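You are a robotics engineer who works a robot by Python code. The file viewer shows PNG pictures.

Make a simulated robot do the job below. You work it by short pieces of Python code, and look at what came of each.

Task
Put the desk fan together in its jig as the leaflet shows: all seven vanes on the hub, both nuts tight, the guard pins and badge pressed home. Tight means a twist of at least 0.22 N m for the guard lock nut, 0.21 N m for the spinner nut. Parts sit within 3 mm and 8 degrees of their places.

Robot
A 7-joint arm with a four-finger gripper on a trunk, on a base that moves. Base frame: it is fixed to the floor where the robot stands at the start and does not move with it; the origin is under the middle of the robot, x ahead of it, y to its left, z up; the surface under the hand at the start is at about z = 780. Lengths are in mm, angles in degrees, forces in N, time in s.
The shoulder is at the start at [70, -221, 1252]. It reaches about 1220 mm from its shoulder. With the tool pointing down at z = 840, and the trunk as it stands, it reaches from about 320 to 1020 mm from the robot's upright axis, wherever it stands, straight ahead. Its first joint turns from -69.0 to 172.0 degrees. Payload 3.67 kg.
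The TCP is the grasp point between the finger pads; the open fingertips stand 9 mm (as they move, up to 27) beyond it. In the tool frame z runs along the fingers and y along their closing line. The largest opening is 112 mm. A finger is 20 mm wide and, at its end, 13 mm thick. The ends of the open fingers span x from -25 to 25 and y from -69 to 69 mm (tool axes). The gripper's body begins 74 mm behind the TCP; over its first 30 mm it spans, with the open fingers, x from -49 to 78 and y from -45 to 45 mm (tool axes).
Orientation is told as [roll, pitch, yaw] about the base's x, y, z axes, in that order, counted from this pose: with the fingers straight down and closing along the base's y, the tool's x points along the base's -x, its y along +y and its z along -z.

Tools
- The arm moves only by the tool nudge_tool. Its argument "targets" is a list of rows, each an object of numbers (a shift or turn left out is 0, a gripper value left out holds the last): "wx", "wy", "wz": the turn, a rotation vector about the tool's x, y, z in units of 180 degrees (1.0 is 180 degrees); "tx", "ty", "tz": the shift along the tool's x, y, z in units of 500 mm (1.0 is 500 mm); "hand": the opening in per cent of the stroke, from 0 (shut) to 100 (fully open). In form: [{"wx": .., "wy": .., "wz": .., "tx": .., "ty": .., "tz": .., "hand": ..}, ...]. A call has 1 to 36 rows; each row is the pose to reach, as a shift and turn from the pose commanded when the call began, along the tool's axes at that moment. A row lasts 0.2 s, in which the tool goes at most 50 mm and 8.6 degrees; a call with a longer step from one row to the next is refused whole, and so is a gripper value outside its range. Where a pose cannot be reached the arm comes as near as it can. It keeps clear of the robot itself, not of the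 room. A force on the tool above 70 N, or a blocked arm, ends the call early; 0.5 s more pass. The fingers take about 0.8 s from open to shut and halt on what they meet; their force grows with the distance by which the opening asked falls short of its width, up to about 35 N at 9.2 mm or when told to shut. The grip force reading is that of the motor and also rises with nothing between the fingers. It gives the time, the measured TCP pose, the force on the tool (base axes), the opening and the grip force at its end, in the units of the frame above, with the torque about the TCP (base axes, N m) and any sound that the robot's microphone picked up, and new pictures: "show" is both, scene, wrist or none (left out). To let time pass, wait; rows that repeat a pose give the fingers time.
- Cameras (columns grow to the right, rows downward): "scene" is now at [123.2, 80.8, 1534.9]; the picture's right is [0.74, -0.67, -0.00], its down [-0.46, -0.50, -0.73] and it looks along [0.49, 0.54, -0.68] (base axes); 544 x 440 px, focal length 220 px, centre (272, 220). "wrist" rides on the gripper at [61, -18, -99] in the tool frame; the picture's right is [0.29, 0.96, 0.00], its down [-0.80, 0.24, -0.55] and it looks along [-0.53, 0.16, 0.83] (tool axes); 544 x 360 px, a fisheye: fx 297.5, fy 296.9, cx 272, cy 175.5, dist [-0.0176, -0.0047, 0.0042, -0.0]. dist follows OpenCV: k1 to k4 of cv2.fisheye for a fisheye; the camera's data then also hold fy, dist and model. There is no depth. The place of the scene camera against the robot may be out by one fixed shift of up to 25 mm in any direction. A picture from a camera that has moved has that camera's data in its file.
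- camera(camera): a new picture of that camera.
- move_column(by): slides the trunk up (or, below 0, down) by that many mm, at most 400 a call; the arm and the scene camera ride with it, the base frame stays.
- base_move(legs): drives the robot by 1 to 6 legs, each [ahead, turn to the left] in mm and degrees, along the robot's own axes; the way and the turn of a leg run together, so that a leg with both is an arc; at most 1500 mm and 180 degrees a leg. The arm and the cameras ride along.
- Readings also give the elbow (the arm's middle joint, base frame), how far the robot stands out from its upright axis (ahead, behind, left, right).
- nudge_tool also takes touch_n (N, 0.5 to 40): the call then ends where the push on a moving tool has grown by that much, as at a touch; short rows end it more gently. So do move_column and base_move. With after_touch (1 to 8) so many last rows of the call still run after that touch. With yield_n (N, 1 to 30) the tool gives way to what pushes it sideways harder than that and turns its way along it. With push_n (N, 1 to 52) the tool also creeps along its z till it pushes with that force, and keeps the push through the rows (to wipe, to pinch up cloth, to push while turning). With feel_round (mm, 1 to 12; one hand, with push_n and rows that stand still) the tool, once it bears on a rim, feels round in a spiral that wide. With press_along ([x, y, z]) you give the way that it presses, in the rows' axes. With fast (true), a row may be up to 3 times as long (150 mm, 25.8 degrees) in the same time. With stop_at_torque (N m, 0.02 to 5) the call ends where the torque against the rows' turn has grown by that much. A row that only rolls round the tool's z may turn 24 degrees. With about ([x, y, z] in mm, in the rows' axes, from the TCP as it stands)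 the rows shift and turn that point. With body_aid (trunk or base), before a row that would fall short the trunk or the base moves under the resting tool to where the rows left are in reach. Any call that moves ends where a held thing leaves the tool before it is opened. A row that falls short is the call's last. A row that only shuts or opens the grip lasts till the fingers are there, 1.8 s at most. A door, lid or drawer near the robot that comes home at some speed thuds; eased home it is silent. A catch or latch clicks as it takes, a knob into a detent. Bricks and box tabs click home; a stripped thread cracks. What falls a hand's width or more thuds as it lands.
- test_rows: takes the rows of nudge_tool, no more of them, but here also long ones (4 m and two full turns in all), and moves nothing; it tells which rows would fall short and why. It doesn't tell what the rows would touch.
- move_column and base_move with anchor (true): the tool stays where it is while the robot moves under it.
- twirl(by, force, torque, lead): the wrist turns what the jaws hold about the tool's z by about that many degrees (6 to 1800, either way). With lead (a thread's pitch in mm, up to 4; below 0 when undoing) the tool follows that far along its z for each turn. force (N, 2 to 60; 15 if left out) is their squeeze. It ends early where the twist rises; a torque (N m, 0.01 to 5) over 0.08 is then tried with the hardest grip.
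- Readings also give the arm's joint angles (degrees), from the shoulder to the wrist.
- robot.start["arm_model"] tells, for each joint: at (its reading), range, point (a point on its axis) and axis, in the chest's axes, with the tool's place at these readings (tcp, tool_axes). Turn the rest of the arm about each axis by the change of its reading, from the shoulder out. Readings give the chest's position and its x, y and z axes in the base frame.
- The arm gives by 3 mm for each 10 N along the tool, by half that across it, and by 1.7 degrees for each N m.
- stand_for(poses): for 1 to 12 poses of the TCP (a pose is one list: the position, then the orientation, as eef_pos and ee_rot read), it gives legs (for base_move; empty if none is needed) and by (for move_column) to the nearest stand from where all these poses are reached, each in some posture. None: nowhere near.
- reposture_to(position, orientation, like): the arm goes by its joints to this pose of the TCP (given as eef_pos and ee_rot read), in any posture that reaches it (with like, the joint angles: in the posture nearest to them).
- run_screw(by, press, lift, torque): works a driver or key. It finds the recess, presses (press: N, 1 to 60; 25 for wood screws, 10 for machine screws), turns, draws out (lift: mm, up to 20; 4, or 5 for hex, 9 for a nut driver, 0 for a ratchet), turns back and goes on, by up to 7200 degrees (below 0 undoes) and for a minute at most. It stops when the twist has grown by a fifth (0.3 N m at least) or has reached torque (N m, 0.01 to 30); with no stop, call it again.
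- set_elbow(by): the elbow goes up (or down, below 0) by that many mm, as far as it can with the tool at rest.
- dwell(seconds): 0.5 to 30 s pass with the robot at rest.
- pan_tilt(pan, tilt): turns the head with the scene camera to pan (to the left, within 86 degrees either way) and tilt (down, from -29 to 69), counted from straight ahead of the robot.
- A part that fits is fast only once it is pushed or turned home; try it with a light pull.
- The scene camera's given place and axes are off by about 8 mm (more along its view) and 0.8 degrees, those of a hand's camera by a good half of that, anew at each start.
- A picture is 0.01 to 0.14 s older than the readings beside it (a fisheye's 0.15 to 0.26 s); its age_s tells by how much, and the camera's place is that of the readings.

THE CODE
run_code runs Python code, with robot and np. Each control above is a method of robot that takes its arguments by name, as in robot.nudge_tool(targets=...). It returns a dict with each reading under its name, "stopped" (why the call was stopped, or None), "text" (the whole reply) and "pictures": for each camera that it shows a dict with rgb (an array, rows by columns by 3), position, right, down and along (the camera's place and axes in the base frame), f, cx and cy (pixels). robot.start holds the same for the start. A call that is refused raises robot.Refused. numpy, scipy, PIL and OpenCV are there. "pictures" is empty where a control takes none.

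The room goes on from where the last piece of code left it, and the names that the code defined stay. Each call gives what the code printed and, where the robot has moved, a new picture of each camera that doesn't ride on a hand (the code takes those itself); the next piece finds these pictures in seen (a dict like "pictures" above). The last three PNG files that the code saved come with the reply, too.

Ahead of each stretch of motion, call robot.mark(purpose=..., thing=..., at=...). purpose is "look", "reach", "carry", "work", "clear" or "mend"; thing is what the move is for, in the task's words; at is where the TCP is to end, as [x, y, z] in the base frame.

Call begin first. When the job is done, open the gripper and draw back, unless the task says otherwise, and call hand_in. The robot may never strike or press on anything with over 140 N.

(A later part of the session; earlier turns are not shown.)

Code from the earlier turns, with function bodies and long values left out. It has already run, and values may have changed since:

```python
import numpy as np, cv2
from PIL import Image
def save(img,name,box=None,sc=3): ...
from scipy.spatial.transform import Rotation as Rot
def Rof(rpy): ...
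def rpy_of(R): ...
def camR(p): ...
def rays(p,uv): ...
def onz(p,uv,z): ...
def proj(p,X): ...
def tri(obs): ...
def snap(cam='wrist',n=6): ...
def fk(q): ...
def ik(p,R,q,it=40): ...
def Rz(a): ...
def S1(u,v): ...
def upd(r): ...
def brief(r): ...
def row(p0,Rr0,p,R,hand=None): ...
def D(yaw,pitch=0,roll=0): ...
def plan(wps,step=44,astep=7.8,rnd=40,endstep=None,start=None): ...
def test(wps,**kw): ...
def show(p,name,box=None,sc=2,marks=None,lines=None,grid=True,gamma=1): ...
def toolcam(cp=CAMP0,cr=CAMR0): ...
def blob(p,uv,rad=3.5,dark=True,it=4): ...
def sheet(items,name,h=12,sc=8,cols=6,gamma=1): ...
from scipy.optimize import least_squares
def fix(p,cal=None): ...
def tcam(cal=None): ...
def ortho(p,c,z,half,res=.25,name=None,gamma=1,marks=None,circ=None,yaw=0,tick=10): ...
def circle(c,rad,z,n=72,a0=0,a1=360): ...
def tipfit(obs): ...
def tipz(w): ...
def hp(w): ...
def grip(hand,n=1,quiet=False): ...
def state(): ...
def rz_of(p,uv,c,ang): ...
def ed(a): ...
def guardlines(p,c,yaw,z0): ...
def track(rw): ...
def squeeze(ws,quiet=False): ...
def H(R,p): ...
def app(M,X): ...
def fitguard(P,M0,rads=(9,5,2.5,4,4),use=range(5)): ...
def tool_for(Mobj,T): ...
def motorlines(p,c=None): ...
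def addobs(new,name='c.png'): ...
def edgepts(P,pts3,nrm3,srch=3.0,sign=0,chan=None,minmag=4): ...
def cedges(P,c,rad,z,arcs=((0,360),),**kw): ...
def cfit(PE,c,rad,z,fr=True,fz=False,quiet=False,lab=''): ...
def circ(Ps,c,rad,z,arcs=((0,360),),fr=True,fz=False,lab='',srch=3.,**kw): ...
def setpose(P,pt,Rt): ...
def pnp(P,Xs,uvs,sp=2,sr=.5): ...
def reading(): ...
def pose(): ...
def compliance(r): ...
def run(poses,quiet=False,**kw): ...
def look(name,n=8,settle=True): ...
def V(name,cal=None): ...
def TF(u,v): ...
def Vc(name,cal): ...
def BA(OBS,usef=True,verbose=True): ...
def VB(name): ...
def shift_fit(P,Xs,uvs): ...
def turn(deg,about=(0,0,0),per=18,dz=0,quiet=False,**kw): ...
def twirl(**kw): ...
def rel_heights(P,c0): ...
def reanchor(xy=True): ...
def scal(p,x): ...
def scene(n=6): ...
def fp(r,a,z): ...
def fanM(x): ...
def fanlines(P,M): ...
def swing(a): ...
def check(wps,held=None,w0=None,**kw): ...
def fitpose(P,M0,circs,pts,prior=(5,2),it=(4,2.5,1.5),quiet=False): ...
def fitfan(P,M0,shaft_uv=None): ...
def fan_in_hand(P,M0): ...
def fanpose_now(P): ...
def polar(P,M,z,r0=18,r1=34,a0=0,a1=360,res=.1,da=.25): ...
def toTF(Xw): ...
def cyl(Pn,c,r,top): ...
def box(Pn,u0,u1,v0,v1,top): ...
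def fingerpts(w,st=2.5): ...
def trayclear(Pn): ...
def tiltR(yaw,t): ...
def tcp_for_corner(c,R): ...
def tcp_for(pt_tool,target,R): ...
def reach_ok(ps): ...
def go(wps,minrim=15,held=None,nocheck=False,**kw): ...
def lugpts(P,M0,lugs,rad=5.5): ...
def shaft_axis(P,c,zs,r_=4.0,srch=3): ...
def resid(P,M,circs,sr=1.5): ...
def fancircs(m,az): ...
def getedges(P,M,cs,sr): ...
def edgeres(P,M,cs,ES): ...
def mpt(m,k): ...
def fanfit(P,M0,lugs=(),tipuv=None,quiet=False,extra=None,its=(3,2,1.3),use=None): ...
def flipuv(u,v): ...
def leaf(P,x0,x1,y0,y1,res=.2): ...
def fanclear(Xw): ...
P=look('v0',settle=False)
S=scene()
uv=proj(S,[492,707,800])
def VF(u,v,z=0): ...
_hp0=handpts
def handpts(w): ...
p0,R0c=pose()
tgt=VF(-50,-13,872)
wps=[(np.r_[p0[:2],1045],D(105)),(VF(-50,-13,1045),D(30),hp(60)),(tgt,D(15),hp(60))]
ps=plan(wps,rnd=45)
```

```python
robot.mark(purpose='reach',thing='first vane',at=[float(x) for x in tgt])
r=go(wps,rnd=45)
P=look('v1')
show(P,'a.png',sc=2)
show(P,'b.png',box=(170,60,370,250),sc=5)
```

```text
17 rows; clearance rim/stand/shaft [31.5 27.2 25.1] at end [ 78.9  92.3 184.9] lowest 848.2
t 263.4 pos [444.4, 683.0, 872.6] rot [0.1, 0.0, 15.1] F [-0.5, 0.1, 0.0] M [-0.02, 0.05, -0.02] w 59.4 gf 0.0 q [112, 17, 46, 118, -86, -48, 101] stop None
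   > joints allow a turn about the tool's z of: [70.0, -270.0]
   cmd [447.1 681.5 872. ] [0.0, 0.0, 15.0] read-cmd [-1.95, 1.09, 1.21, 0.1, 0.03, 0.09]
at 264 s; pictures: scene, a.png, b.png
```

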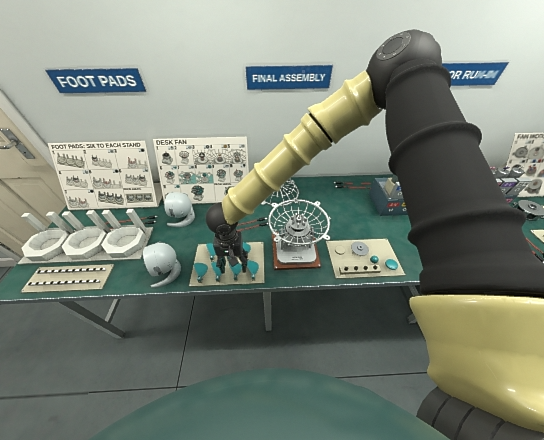

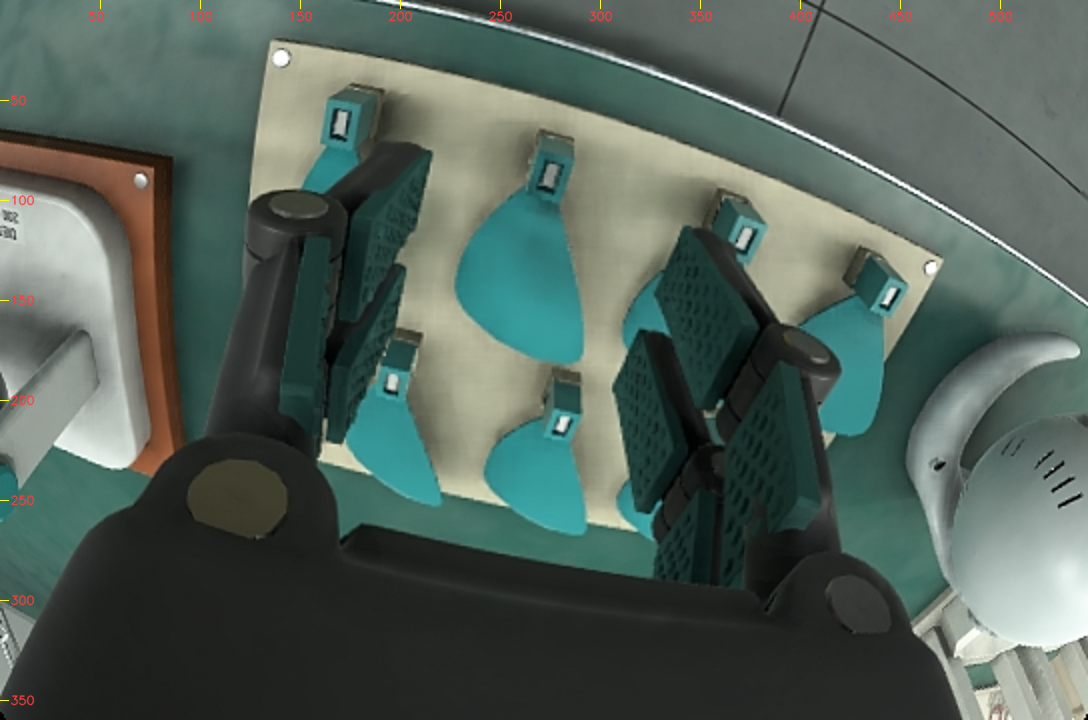

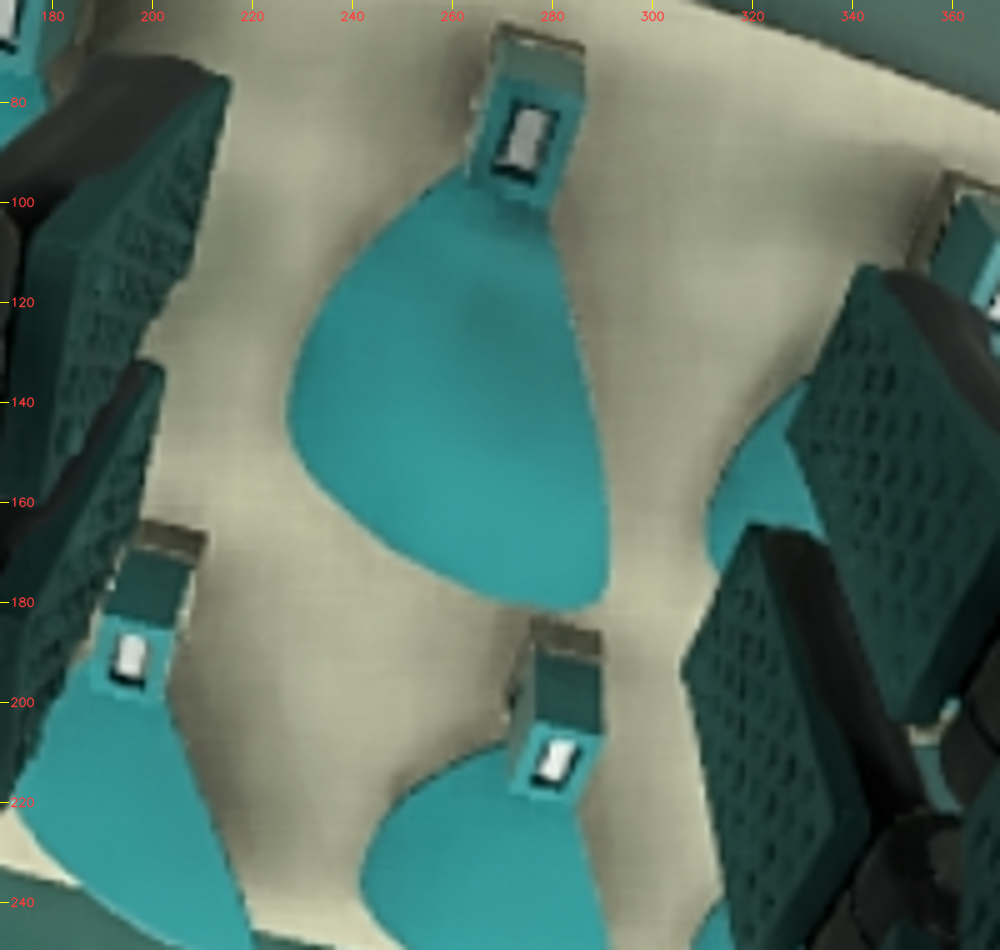

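```python
P=V('v1')
def tiles(P,cs,name,h=20,sc=12,cols=3,marks=None,lines=None,gamma=1):
    T=[]
    for c in cs:
        u,v=int(round(c[0])),int(round(c[1]));show(P,'t.png',box=(u-h,v-h,u+h,v+h),sc=sc,marks=marks,lines=lines,gamma=gamma);T.append(np.array(Image.open('t.png')))
    while len(T)%cols:T.append(T[0]*0)
    Image.fromarray(np.vstack([np.hstack(T[i:i+cols]) for i in range(0,len(T),cols)])).save(name)
tiles(P,[(175,59),(275,84),(369,113),(440,142),(198,184),(281,203)],'a.png',h=22,sc=10,gamma=.8)
tiles(V('v0'),[(245,262),(250,228),(305,260)],'b.png',h=30,sc=8,gamma=.8)
```

```text
at 264 s; pictures: a.png, t.png, b.png
```

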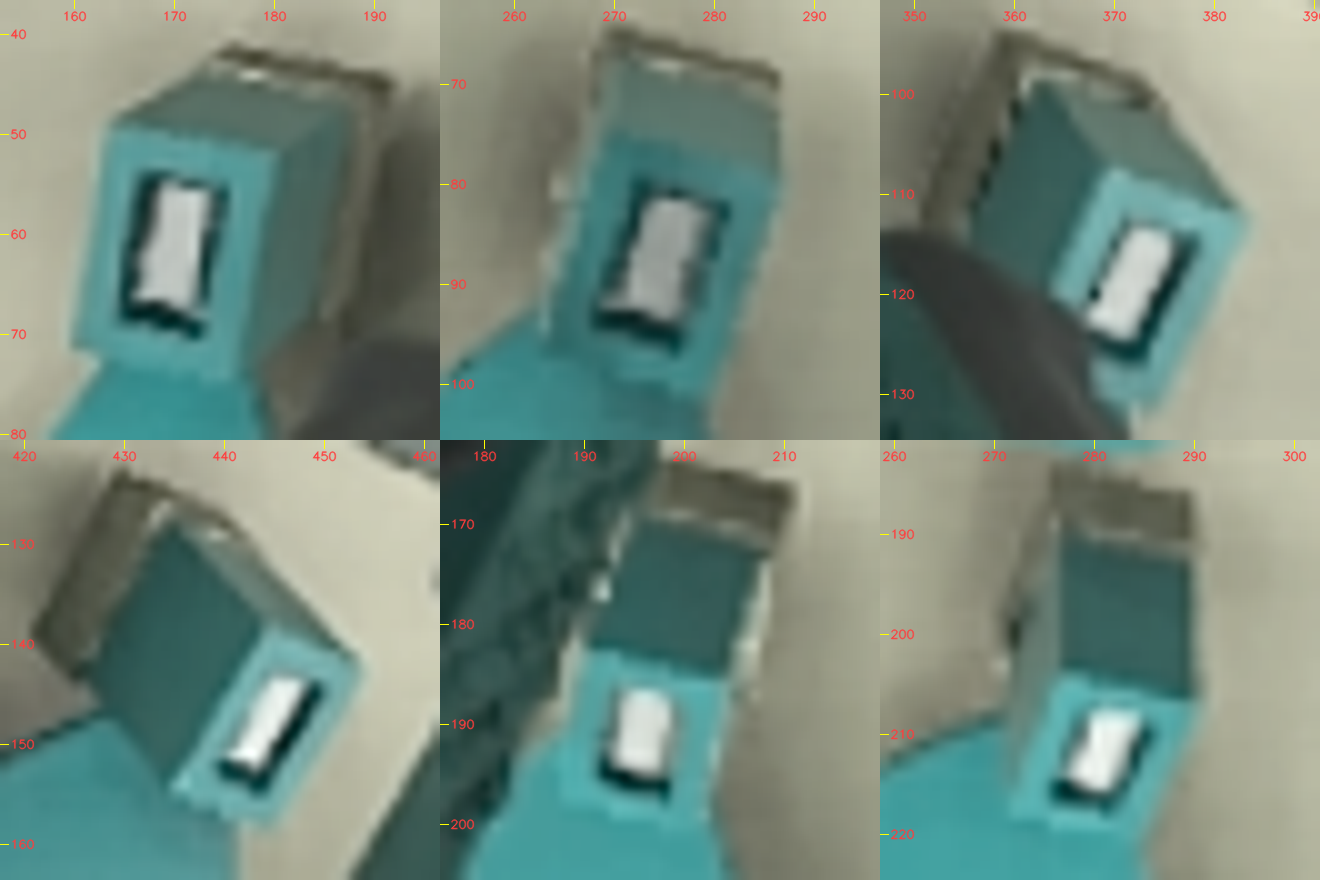

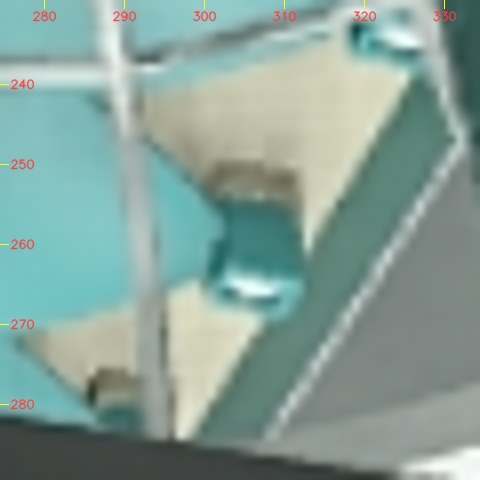

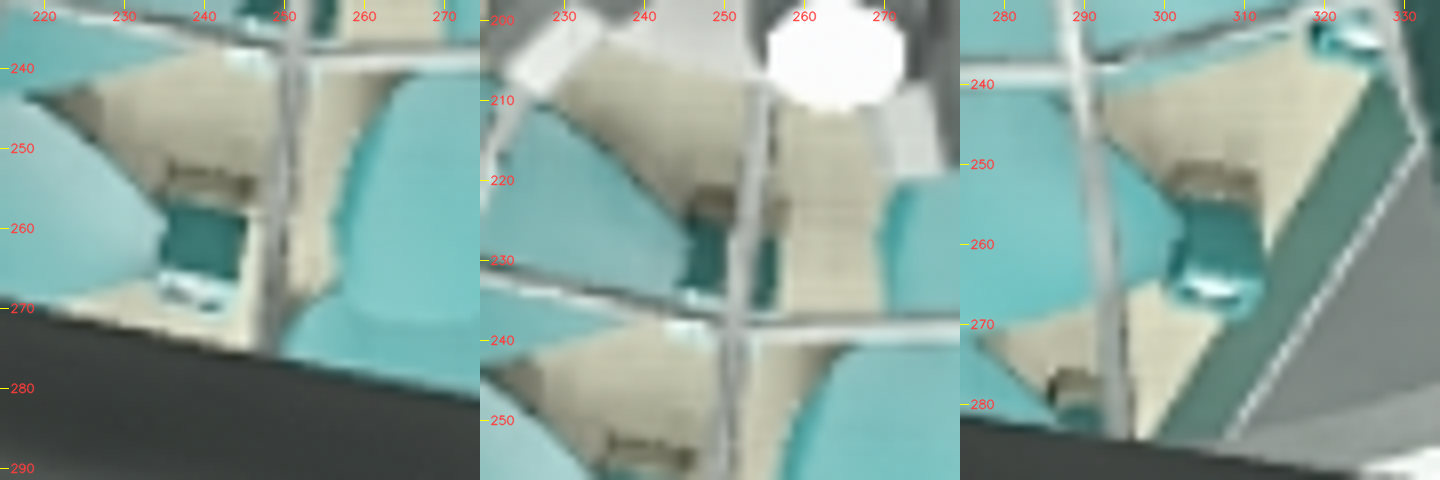

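```python
GR={'F0':(0,0),'F1':(0,1),'F2':(0,2),'F3':(0,3),'B0':(1,.5),'B1':(1,1.5),'B2':(1,2.5)}
# (vane, su(-1 inner), sv(-1 right), level, uv)
ob=[('F0',-1,-1,'t',163.3,48.9),('F0',-1,1,'t',180.2,51.5),('F0',1,1,'t',176.3,74.5),('F0',1,-1,'t',159.7,71.1),('F0',-1,-1,'b',173,43.8),('F0',-1,1,'b',187.5,46.7),
('F1',-1,-1,'t',268.8,74.5),('F1',-1,1,'t',286.8,79.5),('F1',1,1,'t',280,101.3),('F1',1,-1,'t',263.2,97),('F1',-1,-1,'b',270,67.5),('F1',-1,1,'b',285.5,71.8),
('F2',-1,-1,'t',369.8,107),('F2',-1,1,'t',383.5,112),('F2',1,1,'t',373.7,131.7),('F2',-1,-1,'b',362.5,98.5),
('F3',-1,-1,'t',444.5,137.7),('F3',-1,1,'t',454.1,142),('F3',1,1,'t',444.3,158.3),('F3',1,-1,'t',434.5,154.3),('F3',-1,-1,'b',434.8,127.3),('F3',1,-1,'b',426.2,143.5),
('B0',-1,-1,'t',190.2,182.3),('B0',-1,1,'t',204.5,185.2),('B0',1,1,'t',202.2,200.3),('B0',1,-1,'t',187.7,197.5),('B0',-1,-1,'b',195.2,169.7),('B0',-1,1,'b',208.3,172.5),
('B1',-1,-1,'t',276.3,203.7),('B1',-1,1,'t',290.3,206.5),('B1',1,1,'t',284.8,220.3),('B1',1,-1,'t',271.3,217.7),('B1',-1,-1,'b',276.7,190.2),('B1',-1,1,'b',289.5,192.5),
('F0',-1,-1,'p',175.3,41),('F0',-1,1,'p',192,44.5),('F1',-1,-1,'p',269.5,64.3),('F1',-1,1,'p',286.5,68.7),('F3',-1,-1,'p',429.7,122.7),('F3',1,-1,'p',421,139),('B0',-1,1,'p',211,166.2),('B1',-1,-1,'p',275.8,183),('B1',-1,1,'p',289.7,185.7)]
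def vpt(x,n,su,sv,lv):
    ox,oy,yaw,dv,du,L,W,zt,zb,PL,PW=x[:11];i,j=GR[n]
    l,w,z=(PL,PW,784.5) if lv=='p' else (L,W,zt if lv=='t' else zb)
    return np.r_[np.array([ox,oy])+(i*du+su*l/2)*ed(yaw)[:2]+(j*dv+sv*w/2)*ed(yaw+90)[:2],z]
P=V('v1')
def f(x):
    Q=setpose(P,P['tcp'],Rot.from_rotvec(x[11:14],degrees=True).as_matrix()@P['Rt'])
    return np.r_[np.concatenate([proj(Q,vpt(x,*o[:4]))-o[4:] for o in ob])/.35,x[11:14]/.3]
s=least_squares(f,[451,614,15,66,91,15,10.5,810,792,17,12,0,0,0],loss='soft_l1');np.set_printoptions(precision=2)
print(s.x,np.abs(s.fun).mean());print(np.sqrt(np.diag(np.linalg.inv(s.jac.T@s.jac))));VX=s.x.copy()
for o,e in zip(ob,s.fun[:-3].reshape(-1,2)*.35): 
    if np.abs(e).max()>.7:print(o,e)
```

```text
[448.73 615.97  14.98  63.96  88.54  14.38  10.31 809.12 792.63  15.34  11.41   0.22  -0.61  -0.  ] 0.7691226568861693
[0.47 0.19 0.3  0.12 0.3  0.13 0.12 0.28 0.36 0.28 0.23 0.14 0.23 0.3 ]
('F0', 1, 1, 't', 176.3, 74.5) [-0.81  0.13]
('F1', -1, -1, 't', 268.8, 74.5) [ 0.93 -0.49]
('B0', 1, 1, 't', 202.2, 200.3) [-0.9   0.32]
('B1', -1, 1, 'p', 289.7, 185.7) [0.15 0.73]
at 264 s; pictures: none, as the robot has not moved
```

```python
from scipy import ndimage as ndi
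P1=setpose(V('v1'),V('v1')['tcp'],Rot.from_rotvec(VX[11:14],degrees=True).as_matrix()@V('v1')['Rt'])
def vorg(n,x=None):
    x=VX if x is None else x;i,j=GR[n]
    return np.r_[x[:2]+i*x[4]*ed(x[2])[:2]+j*x[3]*ed(x[2]+90)[:2],x[7]]
def VM(n): return H(Rz(VX[2]),vorg(n))   # origin: middle of the root's top face
def tealmask(P,sc=4):
    im=cv2.resize(P['rgb'],None,fx=sc,fy=sc,interpolation=cv2.INTER_CUBIC).astype(float)
    return im
im=tealmask(P1);R_,G_,B_=im[...,0],im[...,1],im[...,2]
m=((B_-R_)>38)&(B_>85)
Image.fromarray((m*255).astype(np.uint8)).resize((1088,720)).save('a.png')
# align w1 to the same model by the post tops
W1=V('w1');uvw={'F0':(126.7,43.8),'F1':(166.3,58.7),'F2':(208.3,75.7),'F3':(251.5,94),'B1':(167.8,121),'B2':(206.7,137.2)}
W1f,dx,res=pnp(W1,np.array([vorg(n)+[0,0,-.5] for n in uvw]),np.array(list(uvw.values())),sp=6,sr=.7);print(dx,res)
V0=V('v0')
for n in GR: print(n,vorg(n),proj(V0,vorg(n)))
```

```text
[ 1.43 -3.45 -1.4   0.32 -0.39 -0.07] [ 0.1   0.11 -0.08 -0.1   0.09 -0.15 -0.09  0.1  -0.19  0.02  0.16  0.01]
F0 [448.73 615.97 809.12] [323.88 234.05]
F1 [432.19 677.75 809.12] [305.34 265.39]
F2 [415.66 739.54 809.12] [289.93 290.3 ]
F3 [399.13 801.33 809.12] [277.19 310.19]
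B0 [525.99 669.75 809.12] [248.32 237.12]
B1 [509.46 731.53 809.12] [237.4  267.36]
B2 [492.92 793.32 809.12] [228.82 291.18]
at 264 s; pictures: a.png
```

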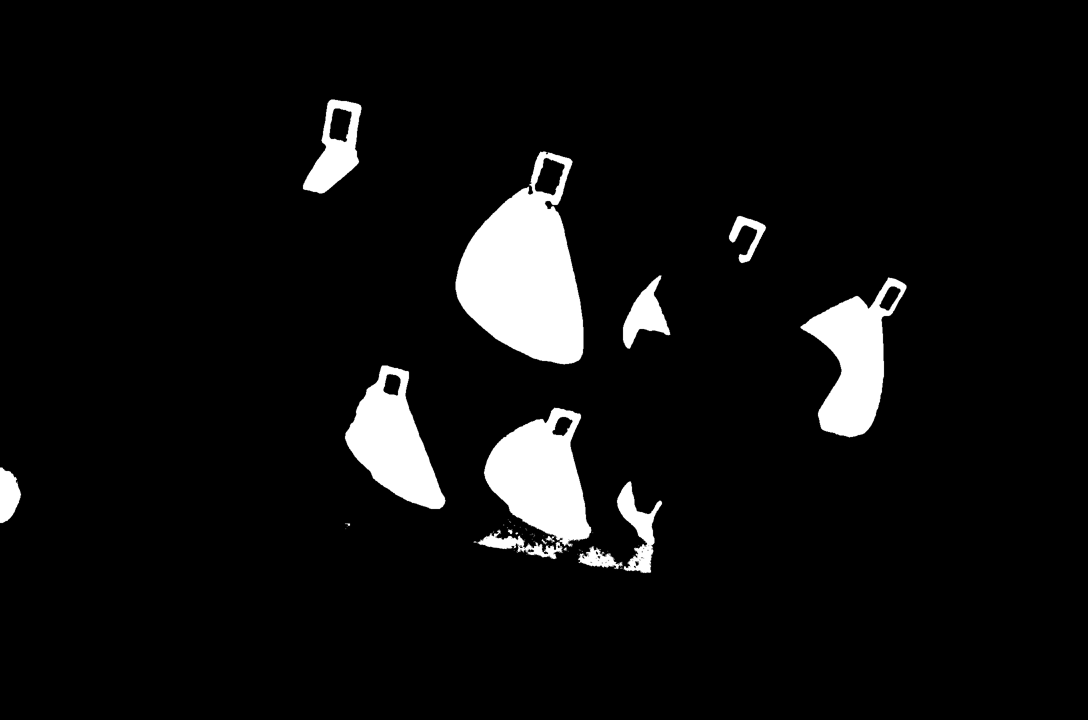

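```python
def sdist(P,thr=38,bthr=85,sc=4,extra=None):
    im=tealmask(P,sc);m=((im[...,2]-im[...,0])>thr)&(im[...,2]>bthr)
    m=ndi.binary_opening(m,iterations=2)
    return (ndi.distance_transform_edt(~m)-ndi.distance_transform_edt(m))/sc,m
sd1,m1=sdist(P1,25,80);sdw,mw=sdist(W1f,35,110)
samp=lambda sd,uv:ndi.map_coordinates(sd,[(uv[:,1]+.5)*4-.5,(uv[:,0]+.5)*4-.5],order=1)
lab,_=ndi.label(m1);mk=(lab==lab[140*4,260*4]).astype(np.uint8)
c=max(cv2.findContours(mk,cv2.RETR_EXTERNAL,cv2.CHAIN_APPROX_NONE)[0],key=len)[:,0,:].astype(float);c=(c+.5)/4-.5
keep=~((c[:,1]<104)&(c[:,0]>259))
c=c[keep];c=c[::18]
zs=np.arange(780,830,.25);OUT=[]
for uv in c:
    Xs=np.array([onz(P1,uv,z) for z in zs]);L=app(np.linalg.inv(VM('F1')),Xs)
    es=[samp(sdw,proj(W1f,app(VM(n),L))) for n in('F1','F2','F3','B2')]+[samp(sd1,proj(P1,app(VM('B1'),L)))]
    es.append(samp(sd1,proj(P1,app(VM('F3'),L))) if L[100,1]>0 else 0*zs)
    es.append(samp(sd1,proj(P1,app(VM('B0'),L))) if L[100,1]>0 else 0*zs)
    E=sum(np.log1p((e/.5)**2) for e in es);i=E.argmin();OUT.append(L[i]);print(uv,L[i],round(E[i],1),[round(e[i],1) for e in es])
OUT=np.array(OUT)
```

```text
[258.88  94.88] [ 11.59  -6.87 -14.12] 2.3 [np.float64(-1.1), np.float64(-0.2), np.float64(0.3), np.float64(0.2), np.float64(-0.1), np.float64(0.0), np.float64(0.0)]
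[254.88  98.38] [ 15.31  -8.59 -16.12] 0.7 [np.float64(-0.2), np.float64(0.1), np.float64(0.2), np.float64(0.3), np.float64(-0.1), np.float64(0.0), np.float64(0.0)]
[250.38 101.62] [ 18.49 -10.78 -16.62] 2.3 [np.float64(0.5), np.float64(0.4), np.float64(0.4), np.float64(0.4), np.float64(0.1), np.float64(0.0), np.float64(0.0)]
[246.12 105.62] [ 22.56 -12.7  -18.12] 1.4 [np.float64(0.4), np.float64(0.2), np.float64(0.3), np.float64(0.3), np.float64(0.0), np.float64(0.0), np.float64(0.0)]
[241.88 109.88] [ 26.8  -14.64 -19.37] 2.3 [np.float64(0.4), np.float64(0.4), np.float64(0.5), np.float64(0.4), np.float64(0.2), np.float64(0.0), np.float64(0.0)]
[238.12 114.38] [ 31.33 -16.27 -20.87] 2.8 [np.float64(0.3), np.float64(0.5), np.float64(0.7), np.float64(0.5), np.float64(0.1), np.float64(0.0), np.float64(0.0)]
[235.12 118.88] [ 35.5  -17.46 -21.62] 1.4 [np.float64(0.1), np.float64(0.3), np.float64(0.5), np.float64(0.3), np.float64(0.1), np.float64(0.0), np.float64(0.0)]
[232.38 123.38] [ 39.48 -18.5  -21.87] 2.0 [np.float64(0.3), np.float64(0.3), np.float64(0.5), np.float64(0.4), np.float64(0.1), np.float64(0.0), np.float64(0.0)]
[230.38 127.88] [ 43.49 -19.07 -22.37] 1.4 [np.float64(0.1), np.float64(0.3), np.float64(0.4), np.float64(0.4), np.float64(0.1), np.float64(0.0), np.float64(0.0)]
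[228.88 132.38] [ 47.36 -19.3  -22.62] 0.9 [np.float64(0.2), np.float64(0.2), np.float64(0.1), np.float64(0.4), np.float64(0.2), np.float64(0.0), np.float64(0.0)]
[227.88 136.88] [ 51.2  -19.2  -22.87] 0.8 [np.float64(-0.4), np.float64(-0.1), np.float64(-0.1), np.float64(-0.2), np.float64(0.0), np.float64(0.0), np.float64(0.0)]
[227.12 141.38] [ 55.06 -18.92 -23.12] 1.2 [np.float64(-0.5), np.float64(0.1), np.float64(0.4), np.float64(0.0), np.float64(-0.1), np.float64(0.0), np.float64(0.0)]
[227.38 145.88] [ 56.66 -17.89 -19.62] 0.6 [np.float64(-0.1), np.float64(0.1), np.float64(0.2), np.float64(0.1), np.float64(-0.3), np.float64(0.0), np.float64(0.0)]
[229.12 150.38] [ 59.48 -15.85 -18.87] 0.6 [np.float64(-0.0), np.float64(-0.0), np.float64(-0.2), np.float64(0.0), np.float64(-0.3), np.float64(0.0), np.float64(0.0)]
[231.88 154.88] [ 61.37 -13.12 -16.87] 1.3 [np.float64(0.3), np.float64(-0.3), np.float64(-0.5), np.float64(0.0), np.float64(-0.0), np.float64(0.0), np.float64(0.0)]
[235.88 159.12] [ 63.38  -9.55 -15.87] 2.1 [np.float64(-0.3), np.float64(-0.6), np.float64(-0.5), np.float64(-0.2), np.float64(0.0), np.float64(0.0), np.float64(0.0)]
[240.38 163.38] [ 64.37  -5.72 -13.37] 1.0 [np.float64(-0.0), np.float64(-0.3), np.float64(-0.4), np.float64(0.0), np.float64(-0.1), np.float64(0.0), np.float64(0.0)]
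[244.88 166.88] [ 68.21  -1.68 -16.37] 5.1 [np.float64(-0.2), np.float64(-0.2), np.float64(-0.4), np.float64(-0.6), np.float64(-2.8), np.float64(0.0), np.float64(0.0)]
[249.38 170.38] [57.06  0.29  3.88] 17.2 [np.float64(-0.2), np.float64(-1.1), np.float64(-2.3), np.float64(0.3), np.float64(-11.5), np.float64(0.1), np.float64(-7.9)]
[253.88 172.88] [60.06  3.97  0.88] 19.2 [np.float64(-0.6), np.float64(-1.3), np.float64(-1.8), np.float64(-0.5), np.float64(-13.9), np.float64(0.0), np.float64(-10.7)]
[258.38 175.12] [47.88  4.62 20.63] 19.9 [np.float64(-0.8), np.float64(-2.6), np.float64(-3.9), np.float64(0.5), np.float64(-6.3), np.float64(-0.4), np.float64(-6.2)]
[262.88 177.12] [66.25 11.78 -6.12] 19.4 [np.float64(-0.6), np.float64(-0.7), np.float64(-0.9), np.float64(-1.1), np.float64(-16.7), np.float64(0.2), np.float64(-16.3)]
[267.38 179.12] [69.47 15.96 -9.87] 17.1 [np.float64(0.0), np.float64(-0.3), np.float64(-0.4), np.float64(-1.2), np.float64(-17.6), np.float64(0.4), np.float64(-14.7)]
[271.88 180.12] [ 69.52  19.37 -10.12] 16.4 [np.float64(0.4), np.float64(-0.2), np.float64(0.0), np.float64(-1.3), np.float64(-16.3), np.float64(-0.4), np.float64(-11.5)]
[276.38 180.88] [68.7  22.52 -9.37] 16.5 [np.float64(0.5), np.float64(0.3), np.float64(-0.2), np.float64(-1.4), np.float64(-13.0), np.float64(-0.6), np.float64(-8.7)]
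[280.88 181.88] [65.59 24.84 -4.87] 14.7 [np.float64(0.2), np.float64(0.0), np.float64(-0.1), np.float64(-1.2), np.float64(-10.5), np.float64(-0.6), np.float64(-7.9)]
[285.38 181.38] [62.6  27.11 -2.37] 15.0 [np.float64(-0.0), np.float64(-0.3), np.float64(-0.4), np.float64(-1.2), np.float64(-7.6), np.float64(-1.1), np.float64(-6.4)]
[289.62 179.12] [59.13 28.99 -1.12] 11.0 [np.float64(0.0), np.float64(0.1), np.float64(-0.2), np.float64(-0.2), np.float64(-4.5), np.float64(-1.3), np.float64(-4.0)]
[291.38 174.62] [54.78 28.73 -0.37] 8.3 [np.float64(0.0), np.float64(-0.2), np.float64(-0.5), np.float64(0.1), np.float64(-1.9), np.float64(-1.4), np.float64(-1.7)]
[291.62 170.12] [51.6  27.84 -0.87] 4.5 [np.float64(0.2), np.float64(-0.1), np.float64(-0.4), np.float64(0.0), np.float64(-0.7), np.float64(-1.9), np.float64(-0.0)]
[291.62 165.62] [47.64 26.42  0.13] 2.7 [np.float64(-0.1), np.float64(-0.2), np.float64(-0.4), np.float64(-0.2), np.float64(-0.1), np.float64(-1.2), np.float64(0.0)]
[291.12 161.12] [44.44 24.98  0.13] 4.2 [np.float64(-0.4), np.float64(0.1), np.float64(-0.4), np.float64(-0.3), np.float64(-0.5), np.float64(-1.5), np.float64(-0.1)]
[290.88 156.62] [40.98 23.6   0.63] 3.0 [np.float64(-0.4), np.float64(-0.1), np.float64(-0.2), np.float64(-0.2), np.float64(-0.4), np.float64(-1.0), np.float64(-0.1)]
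[290.12 152.12] [38.21 22.17  0.13] 3.3 [np.float64(-0.3), np.float64(0.1), np.float64(-0.3), np.float64(-0.1), np.float64(-0.4), np.float64(-1.3), np.float64(0.1)]
[289.38 147.62] [35.22 20.66  0.13] 2.9 [np.float64(-0.4), np.float64(-0.3), np.float64(-0.1), np.float64(-0.1), np.float64(-0.4), np.float64(-1.0), np.float64(-0.0)]
[288.38 143.12] [32.81 19.22 -0.87] 3.9 [np.float64(0.2), np.float64(-0.2), np.float64(-0.3), np.float64(-0.0), np.float64(-0.7), np.float64(-1.5), np.float64(0.0)]
[287.38 138.62] [30.06 17.65 -1.12] 4.3 [np.float64(-0.4), np.float64(-0.2), np.float64(-0.3), np.float64(-0.1), np.float64(-0.5), np.float64(-1.8), np.float64(0.1)]
[286.38 134.12] [27.68 16.24 -2.12] 4.1 [np.float64(-0.2), np.float64(-0.0), np.float64(-0.4), np.float64(-0.1), np.float64(-0.5), np.float64(-1.8), np.float64(0.0)]
[285.38 129.62] [24.77 14.62 -1.87] 3.4 [np.float64(-0.1), np.float64(-0.2), np.float64(-0.3), np.float64(-0.2), np.float64(-0.5), np.float64(-1.2), np.float64(0.1)]
[284.38 125.12] [22.12 13.11 -2.12] 3.1 [np.float64(-0.2), np.float64(-0.2), np.float64(-0.3), np.float64(-0.3), np.float64(-0.5), np.float64(-0.9), np.float64(-0.0)]
[283.12 120.62] [19.94 11.63 -3.37] 3.7 [np.float64(-0.1), np.float64(-0.2), np.float64(-0.3), np.float64(-0.3), np.float64(-0.4), np.float64(-1.5), np.float64(0.2)]
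[282.12 116.12] [17.32 10.14 -3.62] 3.5 [np.float64(-0.5), np.float64(-0.2), np.float64(-0.3), np.float64(-0.2), np.float64(-0.5), np.float64(-1.0), np.float64(-0.1)]
[281.12 111.62] [14.82  8.71 -4.12] 2.1 [np.float64(-0.1), np.float64(-0.1), np.float64(-0.3), np.float64(0.1), np.float64(-0.4), np.float64(-0.7), np.float64(-0.1)]
[279.88 107.12] [12.2   7.08 -4.12] 4.3 [np.float64(0.0), np.float64(-0.6), np.float64(-0.4), np.float64(-0.5), np.float64(-0.8), np.float64(-0.4), np.float64(-0.5)]
at 264 s; pictures: none, as the robot has not moved
```

```python
P=V('v1');w=59.4;tz=tipz(w);print(tz)
def fl(P,w,th=13):
    tz=tipz(w);Ls=[]
    for s in(-1,1):
        for xa,xb in((5,25),(-25,-5)):
            y0,y1=s*w/2,s*(w/2+th)
            for L in([(xa,y0,tz),(xb,y0,tz),(xb,y1,tz),(xa,y1,tz),(xa,y0,tz)],[(xb,y0,tz),(xb,y0,tz-35)],[(xb,y1,tz),(xb,y1,tz-25)],[(xa,y0,tz),(xa,y0,tz-35)]):
                Ls.append(proj(P,np.array(L,float)@P['Rt'].T+P['tcp']))
    return Ls
show(P,'a.png',box=(295,100,425,280),sc=6,gamma=.55)
show(P,'b.png',box=(295,100,425,280),sc=6,gamma=.55,lines=fl(P,w))
show(P,'c.png',box=(120,60,240,230),sc=6,gamma=.55,lines=fl(P,w))
print([ (j['range']) for j in robot.start['arm_model']['joints']] if 'joints' in robot.start['arm_model'] else robot.start['arm_model'])
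```

```text
23.869350228636137
{'at': [149.23, -8.5, 42.96, 117.17, -25.12, -37.03, 62.0], 'range': [[-66.0, 170.0], [-23.0, 147.0], [-147.0, 147.0], [2.0, 144.0], [-164.0, 164.0], [-115.0, 115.0], [-172.0, 172.0]], 'point': [[69.8, -136.1, 0.1], [69.8, -221.4, 0.1], [148.7, -198.3, 132.7], [353.9, -119.8, 425.2], [423.5, -22.0, 322.6], [515.7, 151.6, 62.0], [515.8, 151.6, 7.0]], 'axis': [[0.0, -1.0, 0.0001], [0.8593, 0.0, -0.5114], [0.5058, 0.1479, 0.8499], [-0.6409, 0.7238, 0.2555], [0.2827, 0.532, -0.7981], [0.8832, -0.4689, 0.0003], [0.0004, 0.0001, -1.0]], 'slides': [False, False, False, False, False, False, False], 'tcp': [515.8, 151.7, -159.5], 'tool_axes': [[-1.0, -0.0006, -0.0004], [-0.0006, 1.0, 0.0001], [0.0004, 0.0001, -1.0]]}
at 264 s; pictures: a.png, b.png, c.png
```

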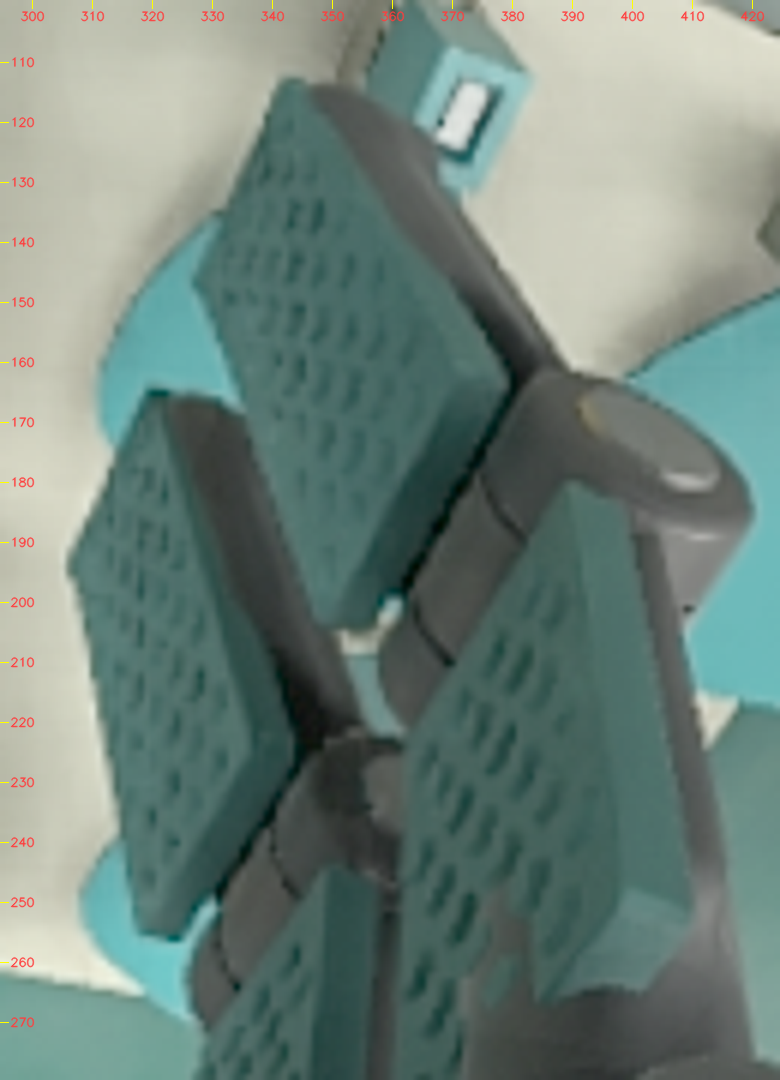

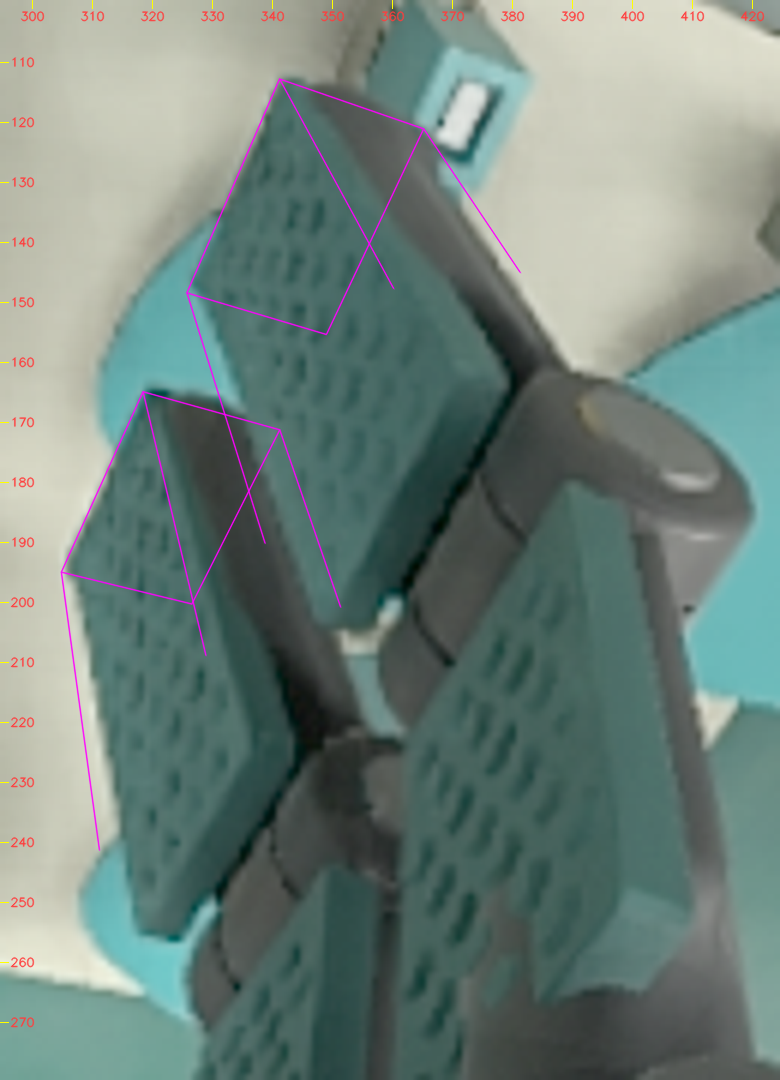

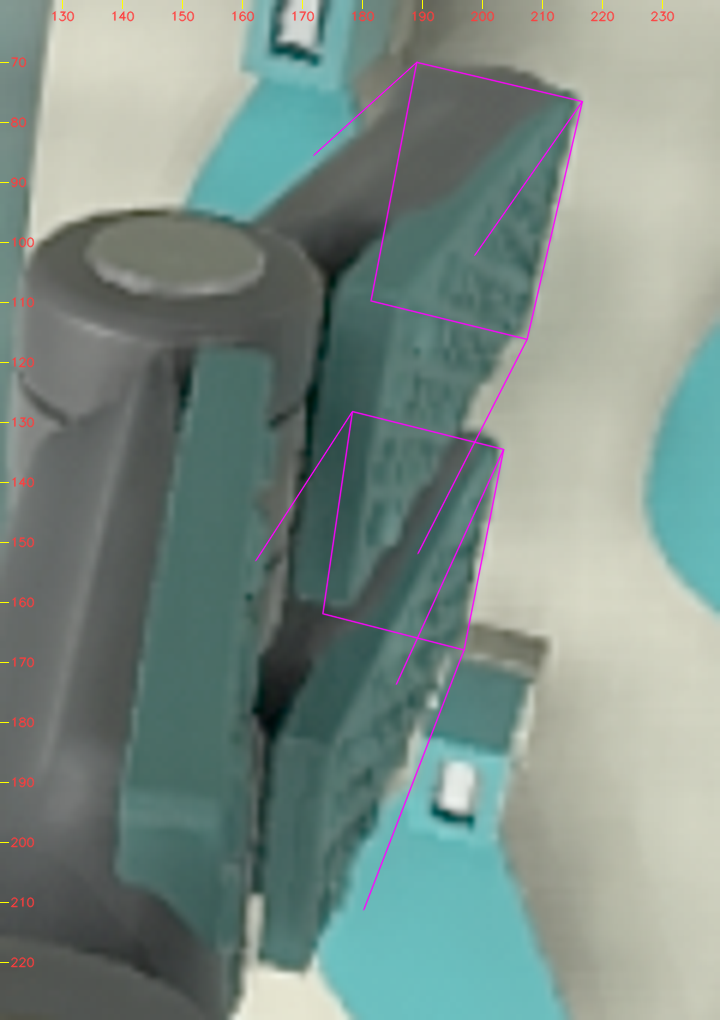

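```python
TILT=15
def grasp_pose(Mv,cx=0.3,cz=-4.8,t=TILT):
    yaw=np.degrees(np.arctan2(Mv[1,0],Mv[0,0]));R=tiltR(yaw,t)
    return tcp_for(np.array([25,0,26.9]),app(Mv,np.array([cx,0,cz])),R),R
def postM(a,c=None,ztop=967.5):
    c=np.array([608.4,485.5]) if c is None else c
    return H(Rz(a),np.r_[c+23.5*ed(a)[:2],ztop])
pg,Rg=grasp_pose(VM('F1'));print(pg,rpy_of(Rg))
for a in (27.7,79.1,130.6,182,233.4,-23.7,-75.2):
    pp,Rp=grasp_pose(postM(a))
    wps=[(pg,Rg),(np.r_[pg[:2],1040],Rg)]
    n=int(abs(a-15)//70)+1
    for i in range(1,n+1): wps.append((np.r_[pg[:2]+(pp[:2]-pg[:2])*i/n,1040],tiltR(15+(a-15)*i/n,TILT)))
    wps.append((pp,Rp))
    print(a,pp,end=' ');test(wps);check(wps,w0=12)
for n in GR:
    pg,Rg=grasp_pose(VM(n));print(n,end=' ');wps=[(np.r_[pg[:2],872],Rg),(pg,Rg),(np.r_[pg[:2],1040],Rg)];test(wps);check(wps,w0=25)
```

```text
[449.09 682.27 836.77] [  0.   -15.    14.98]
27.7 [644.69 504.55 995.15] 15 rows; every row is in reach
15 rows; clearance rim/stand/shaft [20.94 37.41  9.14] at end [20.94 37.41  9.14] lowest 818.5
79.1 [616.15 525.75 995.15] 17 rows; every row is in reach
17 rows; clearance rim/stand/shaft [22.09 37.41  9.  ] at end [22.09 37.41  9.  ] lowest 818.4
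130.6 [581.73 516.62 995.15] 23 rows; every row is in reach
23 rows; clearance rim/stand/shaft [20.65 37.41  9.32] at end [20.65 37.41  9.32] lowest 817.8
182 [567.44 484.07 995.15] 30 rows; every row is in reach
30 rows; clearance rim/stand/shaft [18.65 37.41 11.2 ] at end [18.65 37.41 11.2 ] lowest 818.0
233.4 [583.96 452.6  995.15] 37 rows; every row is in reach
37 rows; clearance rim/stand/shaft [17.57 37.41 13.03] at end [17.57 37.41 13.03] lowest 818.2
-23.7 [645.93 469.03 995.15] 15 rows; every row is in reach
15 rows; clearance rim/stand/shaft [18.91 37.41  7.84] at end [18.91 37.41 10.89] lowest 817.9
-75.2 [618.87 445.87 995.15] 20 rows; every row is in reach
20 rows; clearance rim/stand/shaft [17.63 37.41 11.95] at end [17.63 37.41 12.82] lowest 818.0
F0 9 rows; every row is in reach
9 rows; clearance rim/stand/shaft [ 25.94  44.86 134.73] at end [ 67.19 111.55 155.13] lowest 828.9
F1 9 rows; every row is in reach
9 rows; clearance rim/stand/shaft [ 80.    93.99 186.  ] at end [115.84 150.47 213.18] lowest 829.2
F2 9 rows; every row is in reach
9 rows; clearance rim/stand/shaft [ 84.13  97.99 190.13] at end [173.21 201.41 273.83] lowest 828.9
F3 10 rows; every row is in reach
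10 rows; clearance rim/stand/shaft [ 85.2   98.85 191.2 ] at end [233.52 257.81 334.5 ] lowest 824.0
B0 9 rows; every row is in reach
9 rows; clearance rim/stand/shaft [ 38.3   52.68 144.3 ] at end [ 73.02 111.34 168.52] lowest 826.1
B1 9 rows; every row is in reach
9 rows; clearance rim/stand/shaft [ 80.2   94.13 186.2 ] at end [131.47 160.75 230.22] lowest 826.2
B2 10 rows; every row is in reach
10 rows; clearance rim/stand/shaft [ 82.55  96.26 188.55] at end [193.28 217.69 292.76] lowest 824.8
at 264 s; pictures: scene
```

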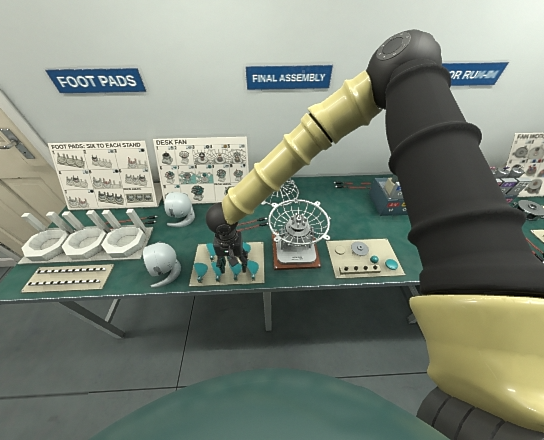

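```python
def fmask(P,w,pad=2):
    m=np.zeros((360,544),np.uint8);tz=tipz(w)
    for s in(-1,1):
        for xa,xb in((5,25),(-25,-5)):
            parts=[[(x,s*y,z) for x in(xa,xb) for y,z in((w/2,tz),(w/2+9,tz),(w/2+13.5,tz-8),(w/2,tz-40),(w/2+17,tz-40))],
                   [(x,s*y,z) for x in(xa-1,xb+1) for y,z in((w/2+4,tz-38),(w/2+24,tz-38),(w/2+4,tz-55),(w/2+26,tz-55),(10,-74),(40,-74))]]
            for L in parts:
                uv=proj(P,np.array(L,float)@P['Rt'].T+P['tcp']);cv2.fillConvexPoly(m,cv2.convexHull(np.round(uv).astype(np.int32)),1)
    cv2.fillConvexPoly(m,np.array([(0,330),(80,215),(170,215),(172,258),(380,292),(400,272),(460,280),(490,360),(0,360)],np.int32)[[0,1,2,3,8]],1)
    cv2.fillPoly(m,[np.array([(0,360),(0,330),(80,215),(170,215),(172,258),(380,292),(400,272),(460,280),(490,360)],np.int32)],1)
    return ndi.binary_dilation(m,iterations=pad) if pad else m>0
RL,RW,RH=14.4,10.3,16.5
def boxsegs(cam,L=RL,W=RW,Hh=RH,bottom=True,far=True):
    """visible edges of the root (origin: middle of top face); cam in the root's frame"""
    l,w=L/2,W/2;S=[((-l,-w,0),(-l,w,0)),((-l,-w,0),(l,-w,0)),((-l,w,0),(l,w,0))]
    if far:S.append(((l,-w,0),(l,w,0)))
    fi=cam[0]<-l-8;fr=cam[1]<-w-8;fl_=cam[1]>w+8
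    if fi or fr:S.append(((-l,-w,0),(-l,-w,-Hh)))
    if fi or fl_:S.append(((-l,w,0),(-l,w,-Hh)))
    if fi and bottom:S.append(((-l,-w,-Hh),(-l,w,-Hh)))
    return np.array(S,float)
def segpts(S,st=1.2,m=1.):
    X_=[];T_=[]
    for a,b in S:
        L=np.linalg.norm(b-a);t=(b-a)/L;mm=min(m,L*.3)
        for s in np.linspace(mm,L-mm,max(2,int((L-2*mm)/st)+1)):X_.append(a+s*t);T_.append(t)
    return np.array(X_),np.array(T_)
def findedges(P,Xw,Tw,sr,mask=None,thr=5):
    uv=proj(P,Xw);t=proj(P,Xw+.2*Tw)-uv;t/=np.linalg.norm(t,axis=1)[:,None];n=np.c_[-t[:,1],t[:,0]]
    if 'f32' not in P:P['f32']=[ndi.spline_filter(P['rgb'][...,c].astype(float),3) for c in range(3)]
    ss=np.arange(-sr-.5,sr+.501,.125);g=0;pr=[]
    for c in range(3):
        v=0
        for o in(-.8,0,.8):
            q=uv[:,None]+ss[None,:,None]*n[:,None]+o*t[:,None]
            v=v+ndi.map_coordinates(P['f32'][c],[q[...,1],q[...,0]],order=3,prefilter=False,mode='nearest')/3
        pr.append(v[:,8:]-v[:,:-8])
    g=np.sqrt(sum(p**2 for p in pr)/3);s2=ss[4:-4]
    loc=np.zeros_like(g,bool);loc[:,1:-1]=(g[:,1:-1]>=g[:,:-2])&(g[:,1:-1]>=g[:,2:])
    sc=np.where(loc,np.sqrt(g)*np.exp(-(s2/(sr*1.0))**2/2),0);i=sc.argmax(1);k=np.arange(len(uv))
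    ok=(sc[k,i]>0)&(g[k,i]>thr)&(uv[:,0]>2)&(uv[:,0]<541)&(uv[:,1]>2)&(uv[:,1]<357)
    if mask is not None: ok&=~mask[np.clip(np.round(uv[:,1]).astype(int),0,359),np.clip(np.round(uv[:,0]).astype(int),0,543)]
    return uv+s2[i][:,None]*n,n,ok
def efit(P,Xo,To,M0,sig,mask=None,its=(3,2,1.2,1),grid=0,prior=None,lab='',se=.3,thr=5):
    """fit the pose of edge points Xo (object frame); sig: prior sigmas (object axes; mm, deg)"""
    sig=np.array(sig,float);mk=lambda x:M0@H(Rot.from_rotvec(x[3:],degrees=True).as_matrix(),x[:3]);x=np.zeros(6)
    if grid:
        best=None
        for dx in np.arange(-grid,grid+.01,.5):
            for dy in np.arange(-grid,grid+.01,.5):
                xx=np.array([dx,dy,0,0,0,0.]);M=mk(xx);Xw=app(M,Xo);uv=proj(P,Xw);t=proj(P,Xw+.2*To@M[:3,:3].T)-uv;t/=np.linalg.norm(t,axis=1)[:,None];n=np.c_[-t[:,1],t[:,0]]*.8
                ok=np.ones(len(uv),bool) if mask is None else ~mask[np.clip(np.round(uv[:,1]).astype(int),0,359),np.clip(np.round(uv[:,0]).astype(int),0,543)]
                d=[ndi.map_coordinates(P['rgb'][...,c].astype(float),(uv+n).T[::-1],order=1,mode='nearest')-ndi.map_coordinates(P['rgb'][...,c].astype(float),(uv-n).T[::-1],order=1,mode='nearest') for c in range(3)]
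                sc=np.sqrt(np.sqrt(sum(a*a for a in d)))[ok].mean()
                if best is None or sc>best[0]:best=(sc,xx)
        x=best[1]
    for sr in its:
        M=mk(x);e,n,ok=findedges(P,app(M,Xo),To@M[:3,:3].T,sr,mask,thr)
        f=lambda x:np.r_[((proj(P,app(mk(x),Xo[ok]))-e[ok])*n[ok]).sum(1)/se]
        def ff(x):
            r=f(x);return np.r_[np.sign(r)*np.sqrt(np.log1p(r*r))*.6,x/sig]
        s=least_squares(ff,x);x=s.x
    efit.e=e[ok];sd=np.sqrt(np.diag(np.linalg.inv(s.jac.T@s.jac)))
    if lab is not None:print(lab,'dx',x,'sd',sd,'n',ok.sum(),'/',len(ok),'med',np.median(np.abs(f(x))*se).round(2))
    return mk(x)
LEFT=list(GR)
def traysegs(P,ref,names):
    Mi=np.linalg.inv(VM(ref));S=[]
    for n in names:
        T=Mi@VM(n);cam=app(np.linalg.inv(VM(n)),P['position'])
        S+=[app(T,s) for s in boxsegs(cam,bottom=False,far=False)]
    return np.array(S)
def drawsegs(P,M,S): return [proj(P,app(M,np.linspace(a,b,4))) for a,b in S]
pg,Rg=grasp_pose(VM('F1'))
robot.mark(purpose='reach',thing='first vane',at=[float(x) for x in pg])
r=go([(pg+[0,0,13],Rg,hp(24))],endstep=4)
P=look('v2');mk_=fmask(P,P['w'])
S=traysegs(P,'F1',LEFT);Xo,To=segpts(S)
M=efit(P,Xo,To,VM('F1'),[2,2,1.5,.3,.3,.3],mk_,grid=3)
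Q=dict(P);Q['rgb']=(P['rgb']*(1-.35*mk_[...,None])).astype(np.uint8)
show(Q,'a.png',sc=2,lines=drawsegs(P,M,S))
uv=proj(P,M[:3,3]);show(P,'b.png',box=(uv[0]-50,uv[1]-40,uv[0]+50,uv[1]+50),sc=9,lines=drawsegs(P,M,S)+fl(P,P['w']),gamma=.7)
```

```text
6 rows; clearance rim/stand/shaft [ 80.04  92.98 186.04] at end [ 85.5   96.92 191.5 ] lowest 817.0
t 265.4 pos [446.4, 683.1, 849.7] rot [-0.1, -14.9, 15.1] F [0.0, 0.4, 0.7] M [0.03, -0.01, -0.03] w 23.8 gf 0.1 q [112, 11, 42, 122, -111, -49, 125] stop None
   > joints allow a turn about the tool's z of: [90.0, -150.0]
   cmd [449.09 682.27 849.77] [-0.0, -15.0, 14.98] read-cmd [-1.61, 1.37, 0.79, -0.07, 0.07, 0.08]
 dx [-0.08  0.23  1.48  0.21  0.56  0.13] sd [0.06 0.04 0.1  0.07 0.25 0.04] n 214 / 385 med 0.23
at 266 s; pictures: scene, a.png, b.png
```

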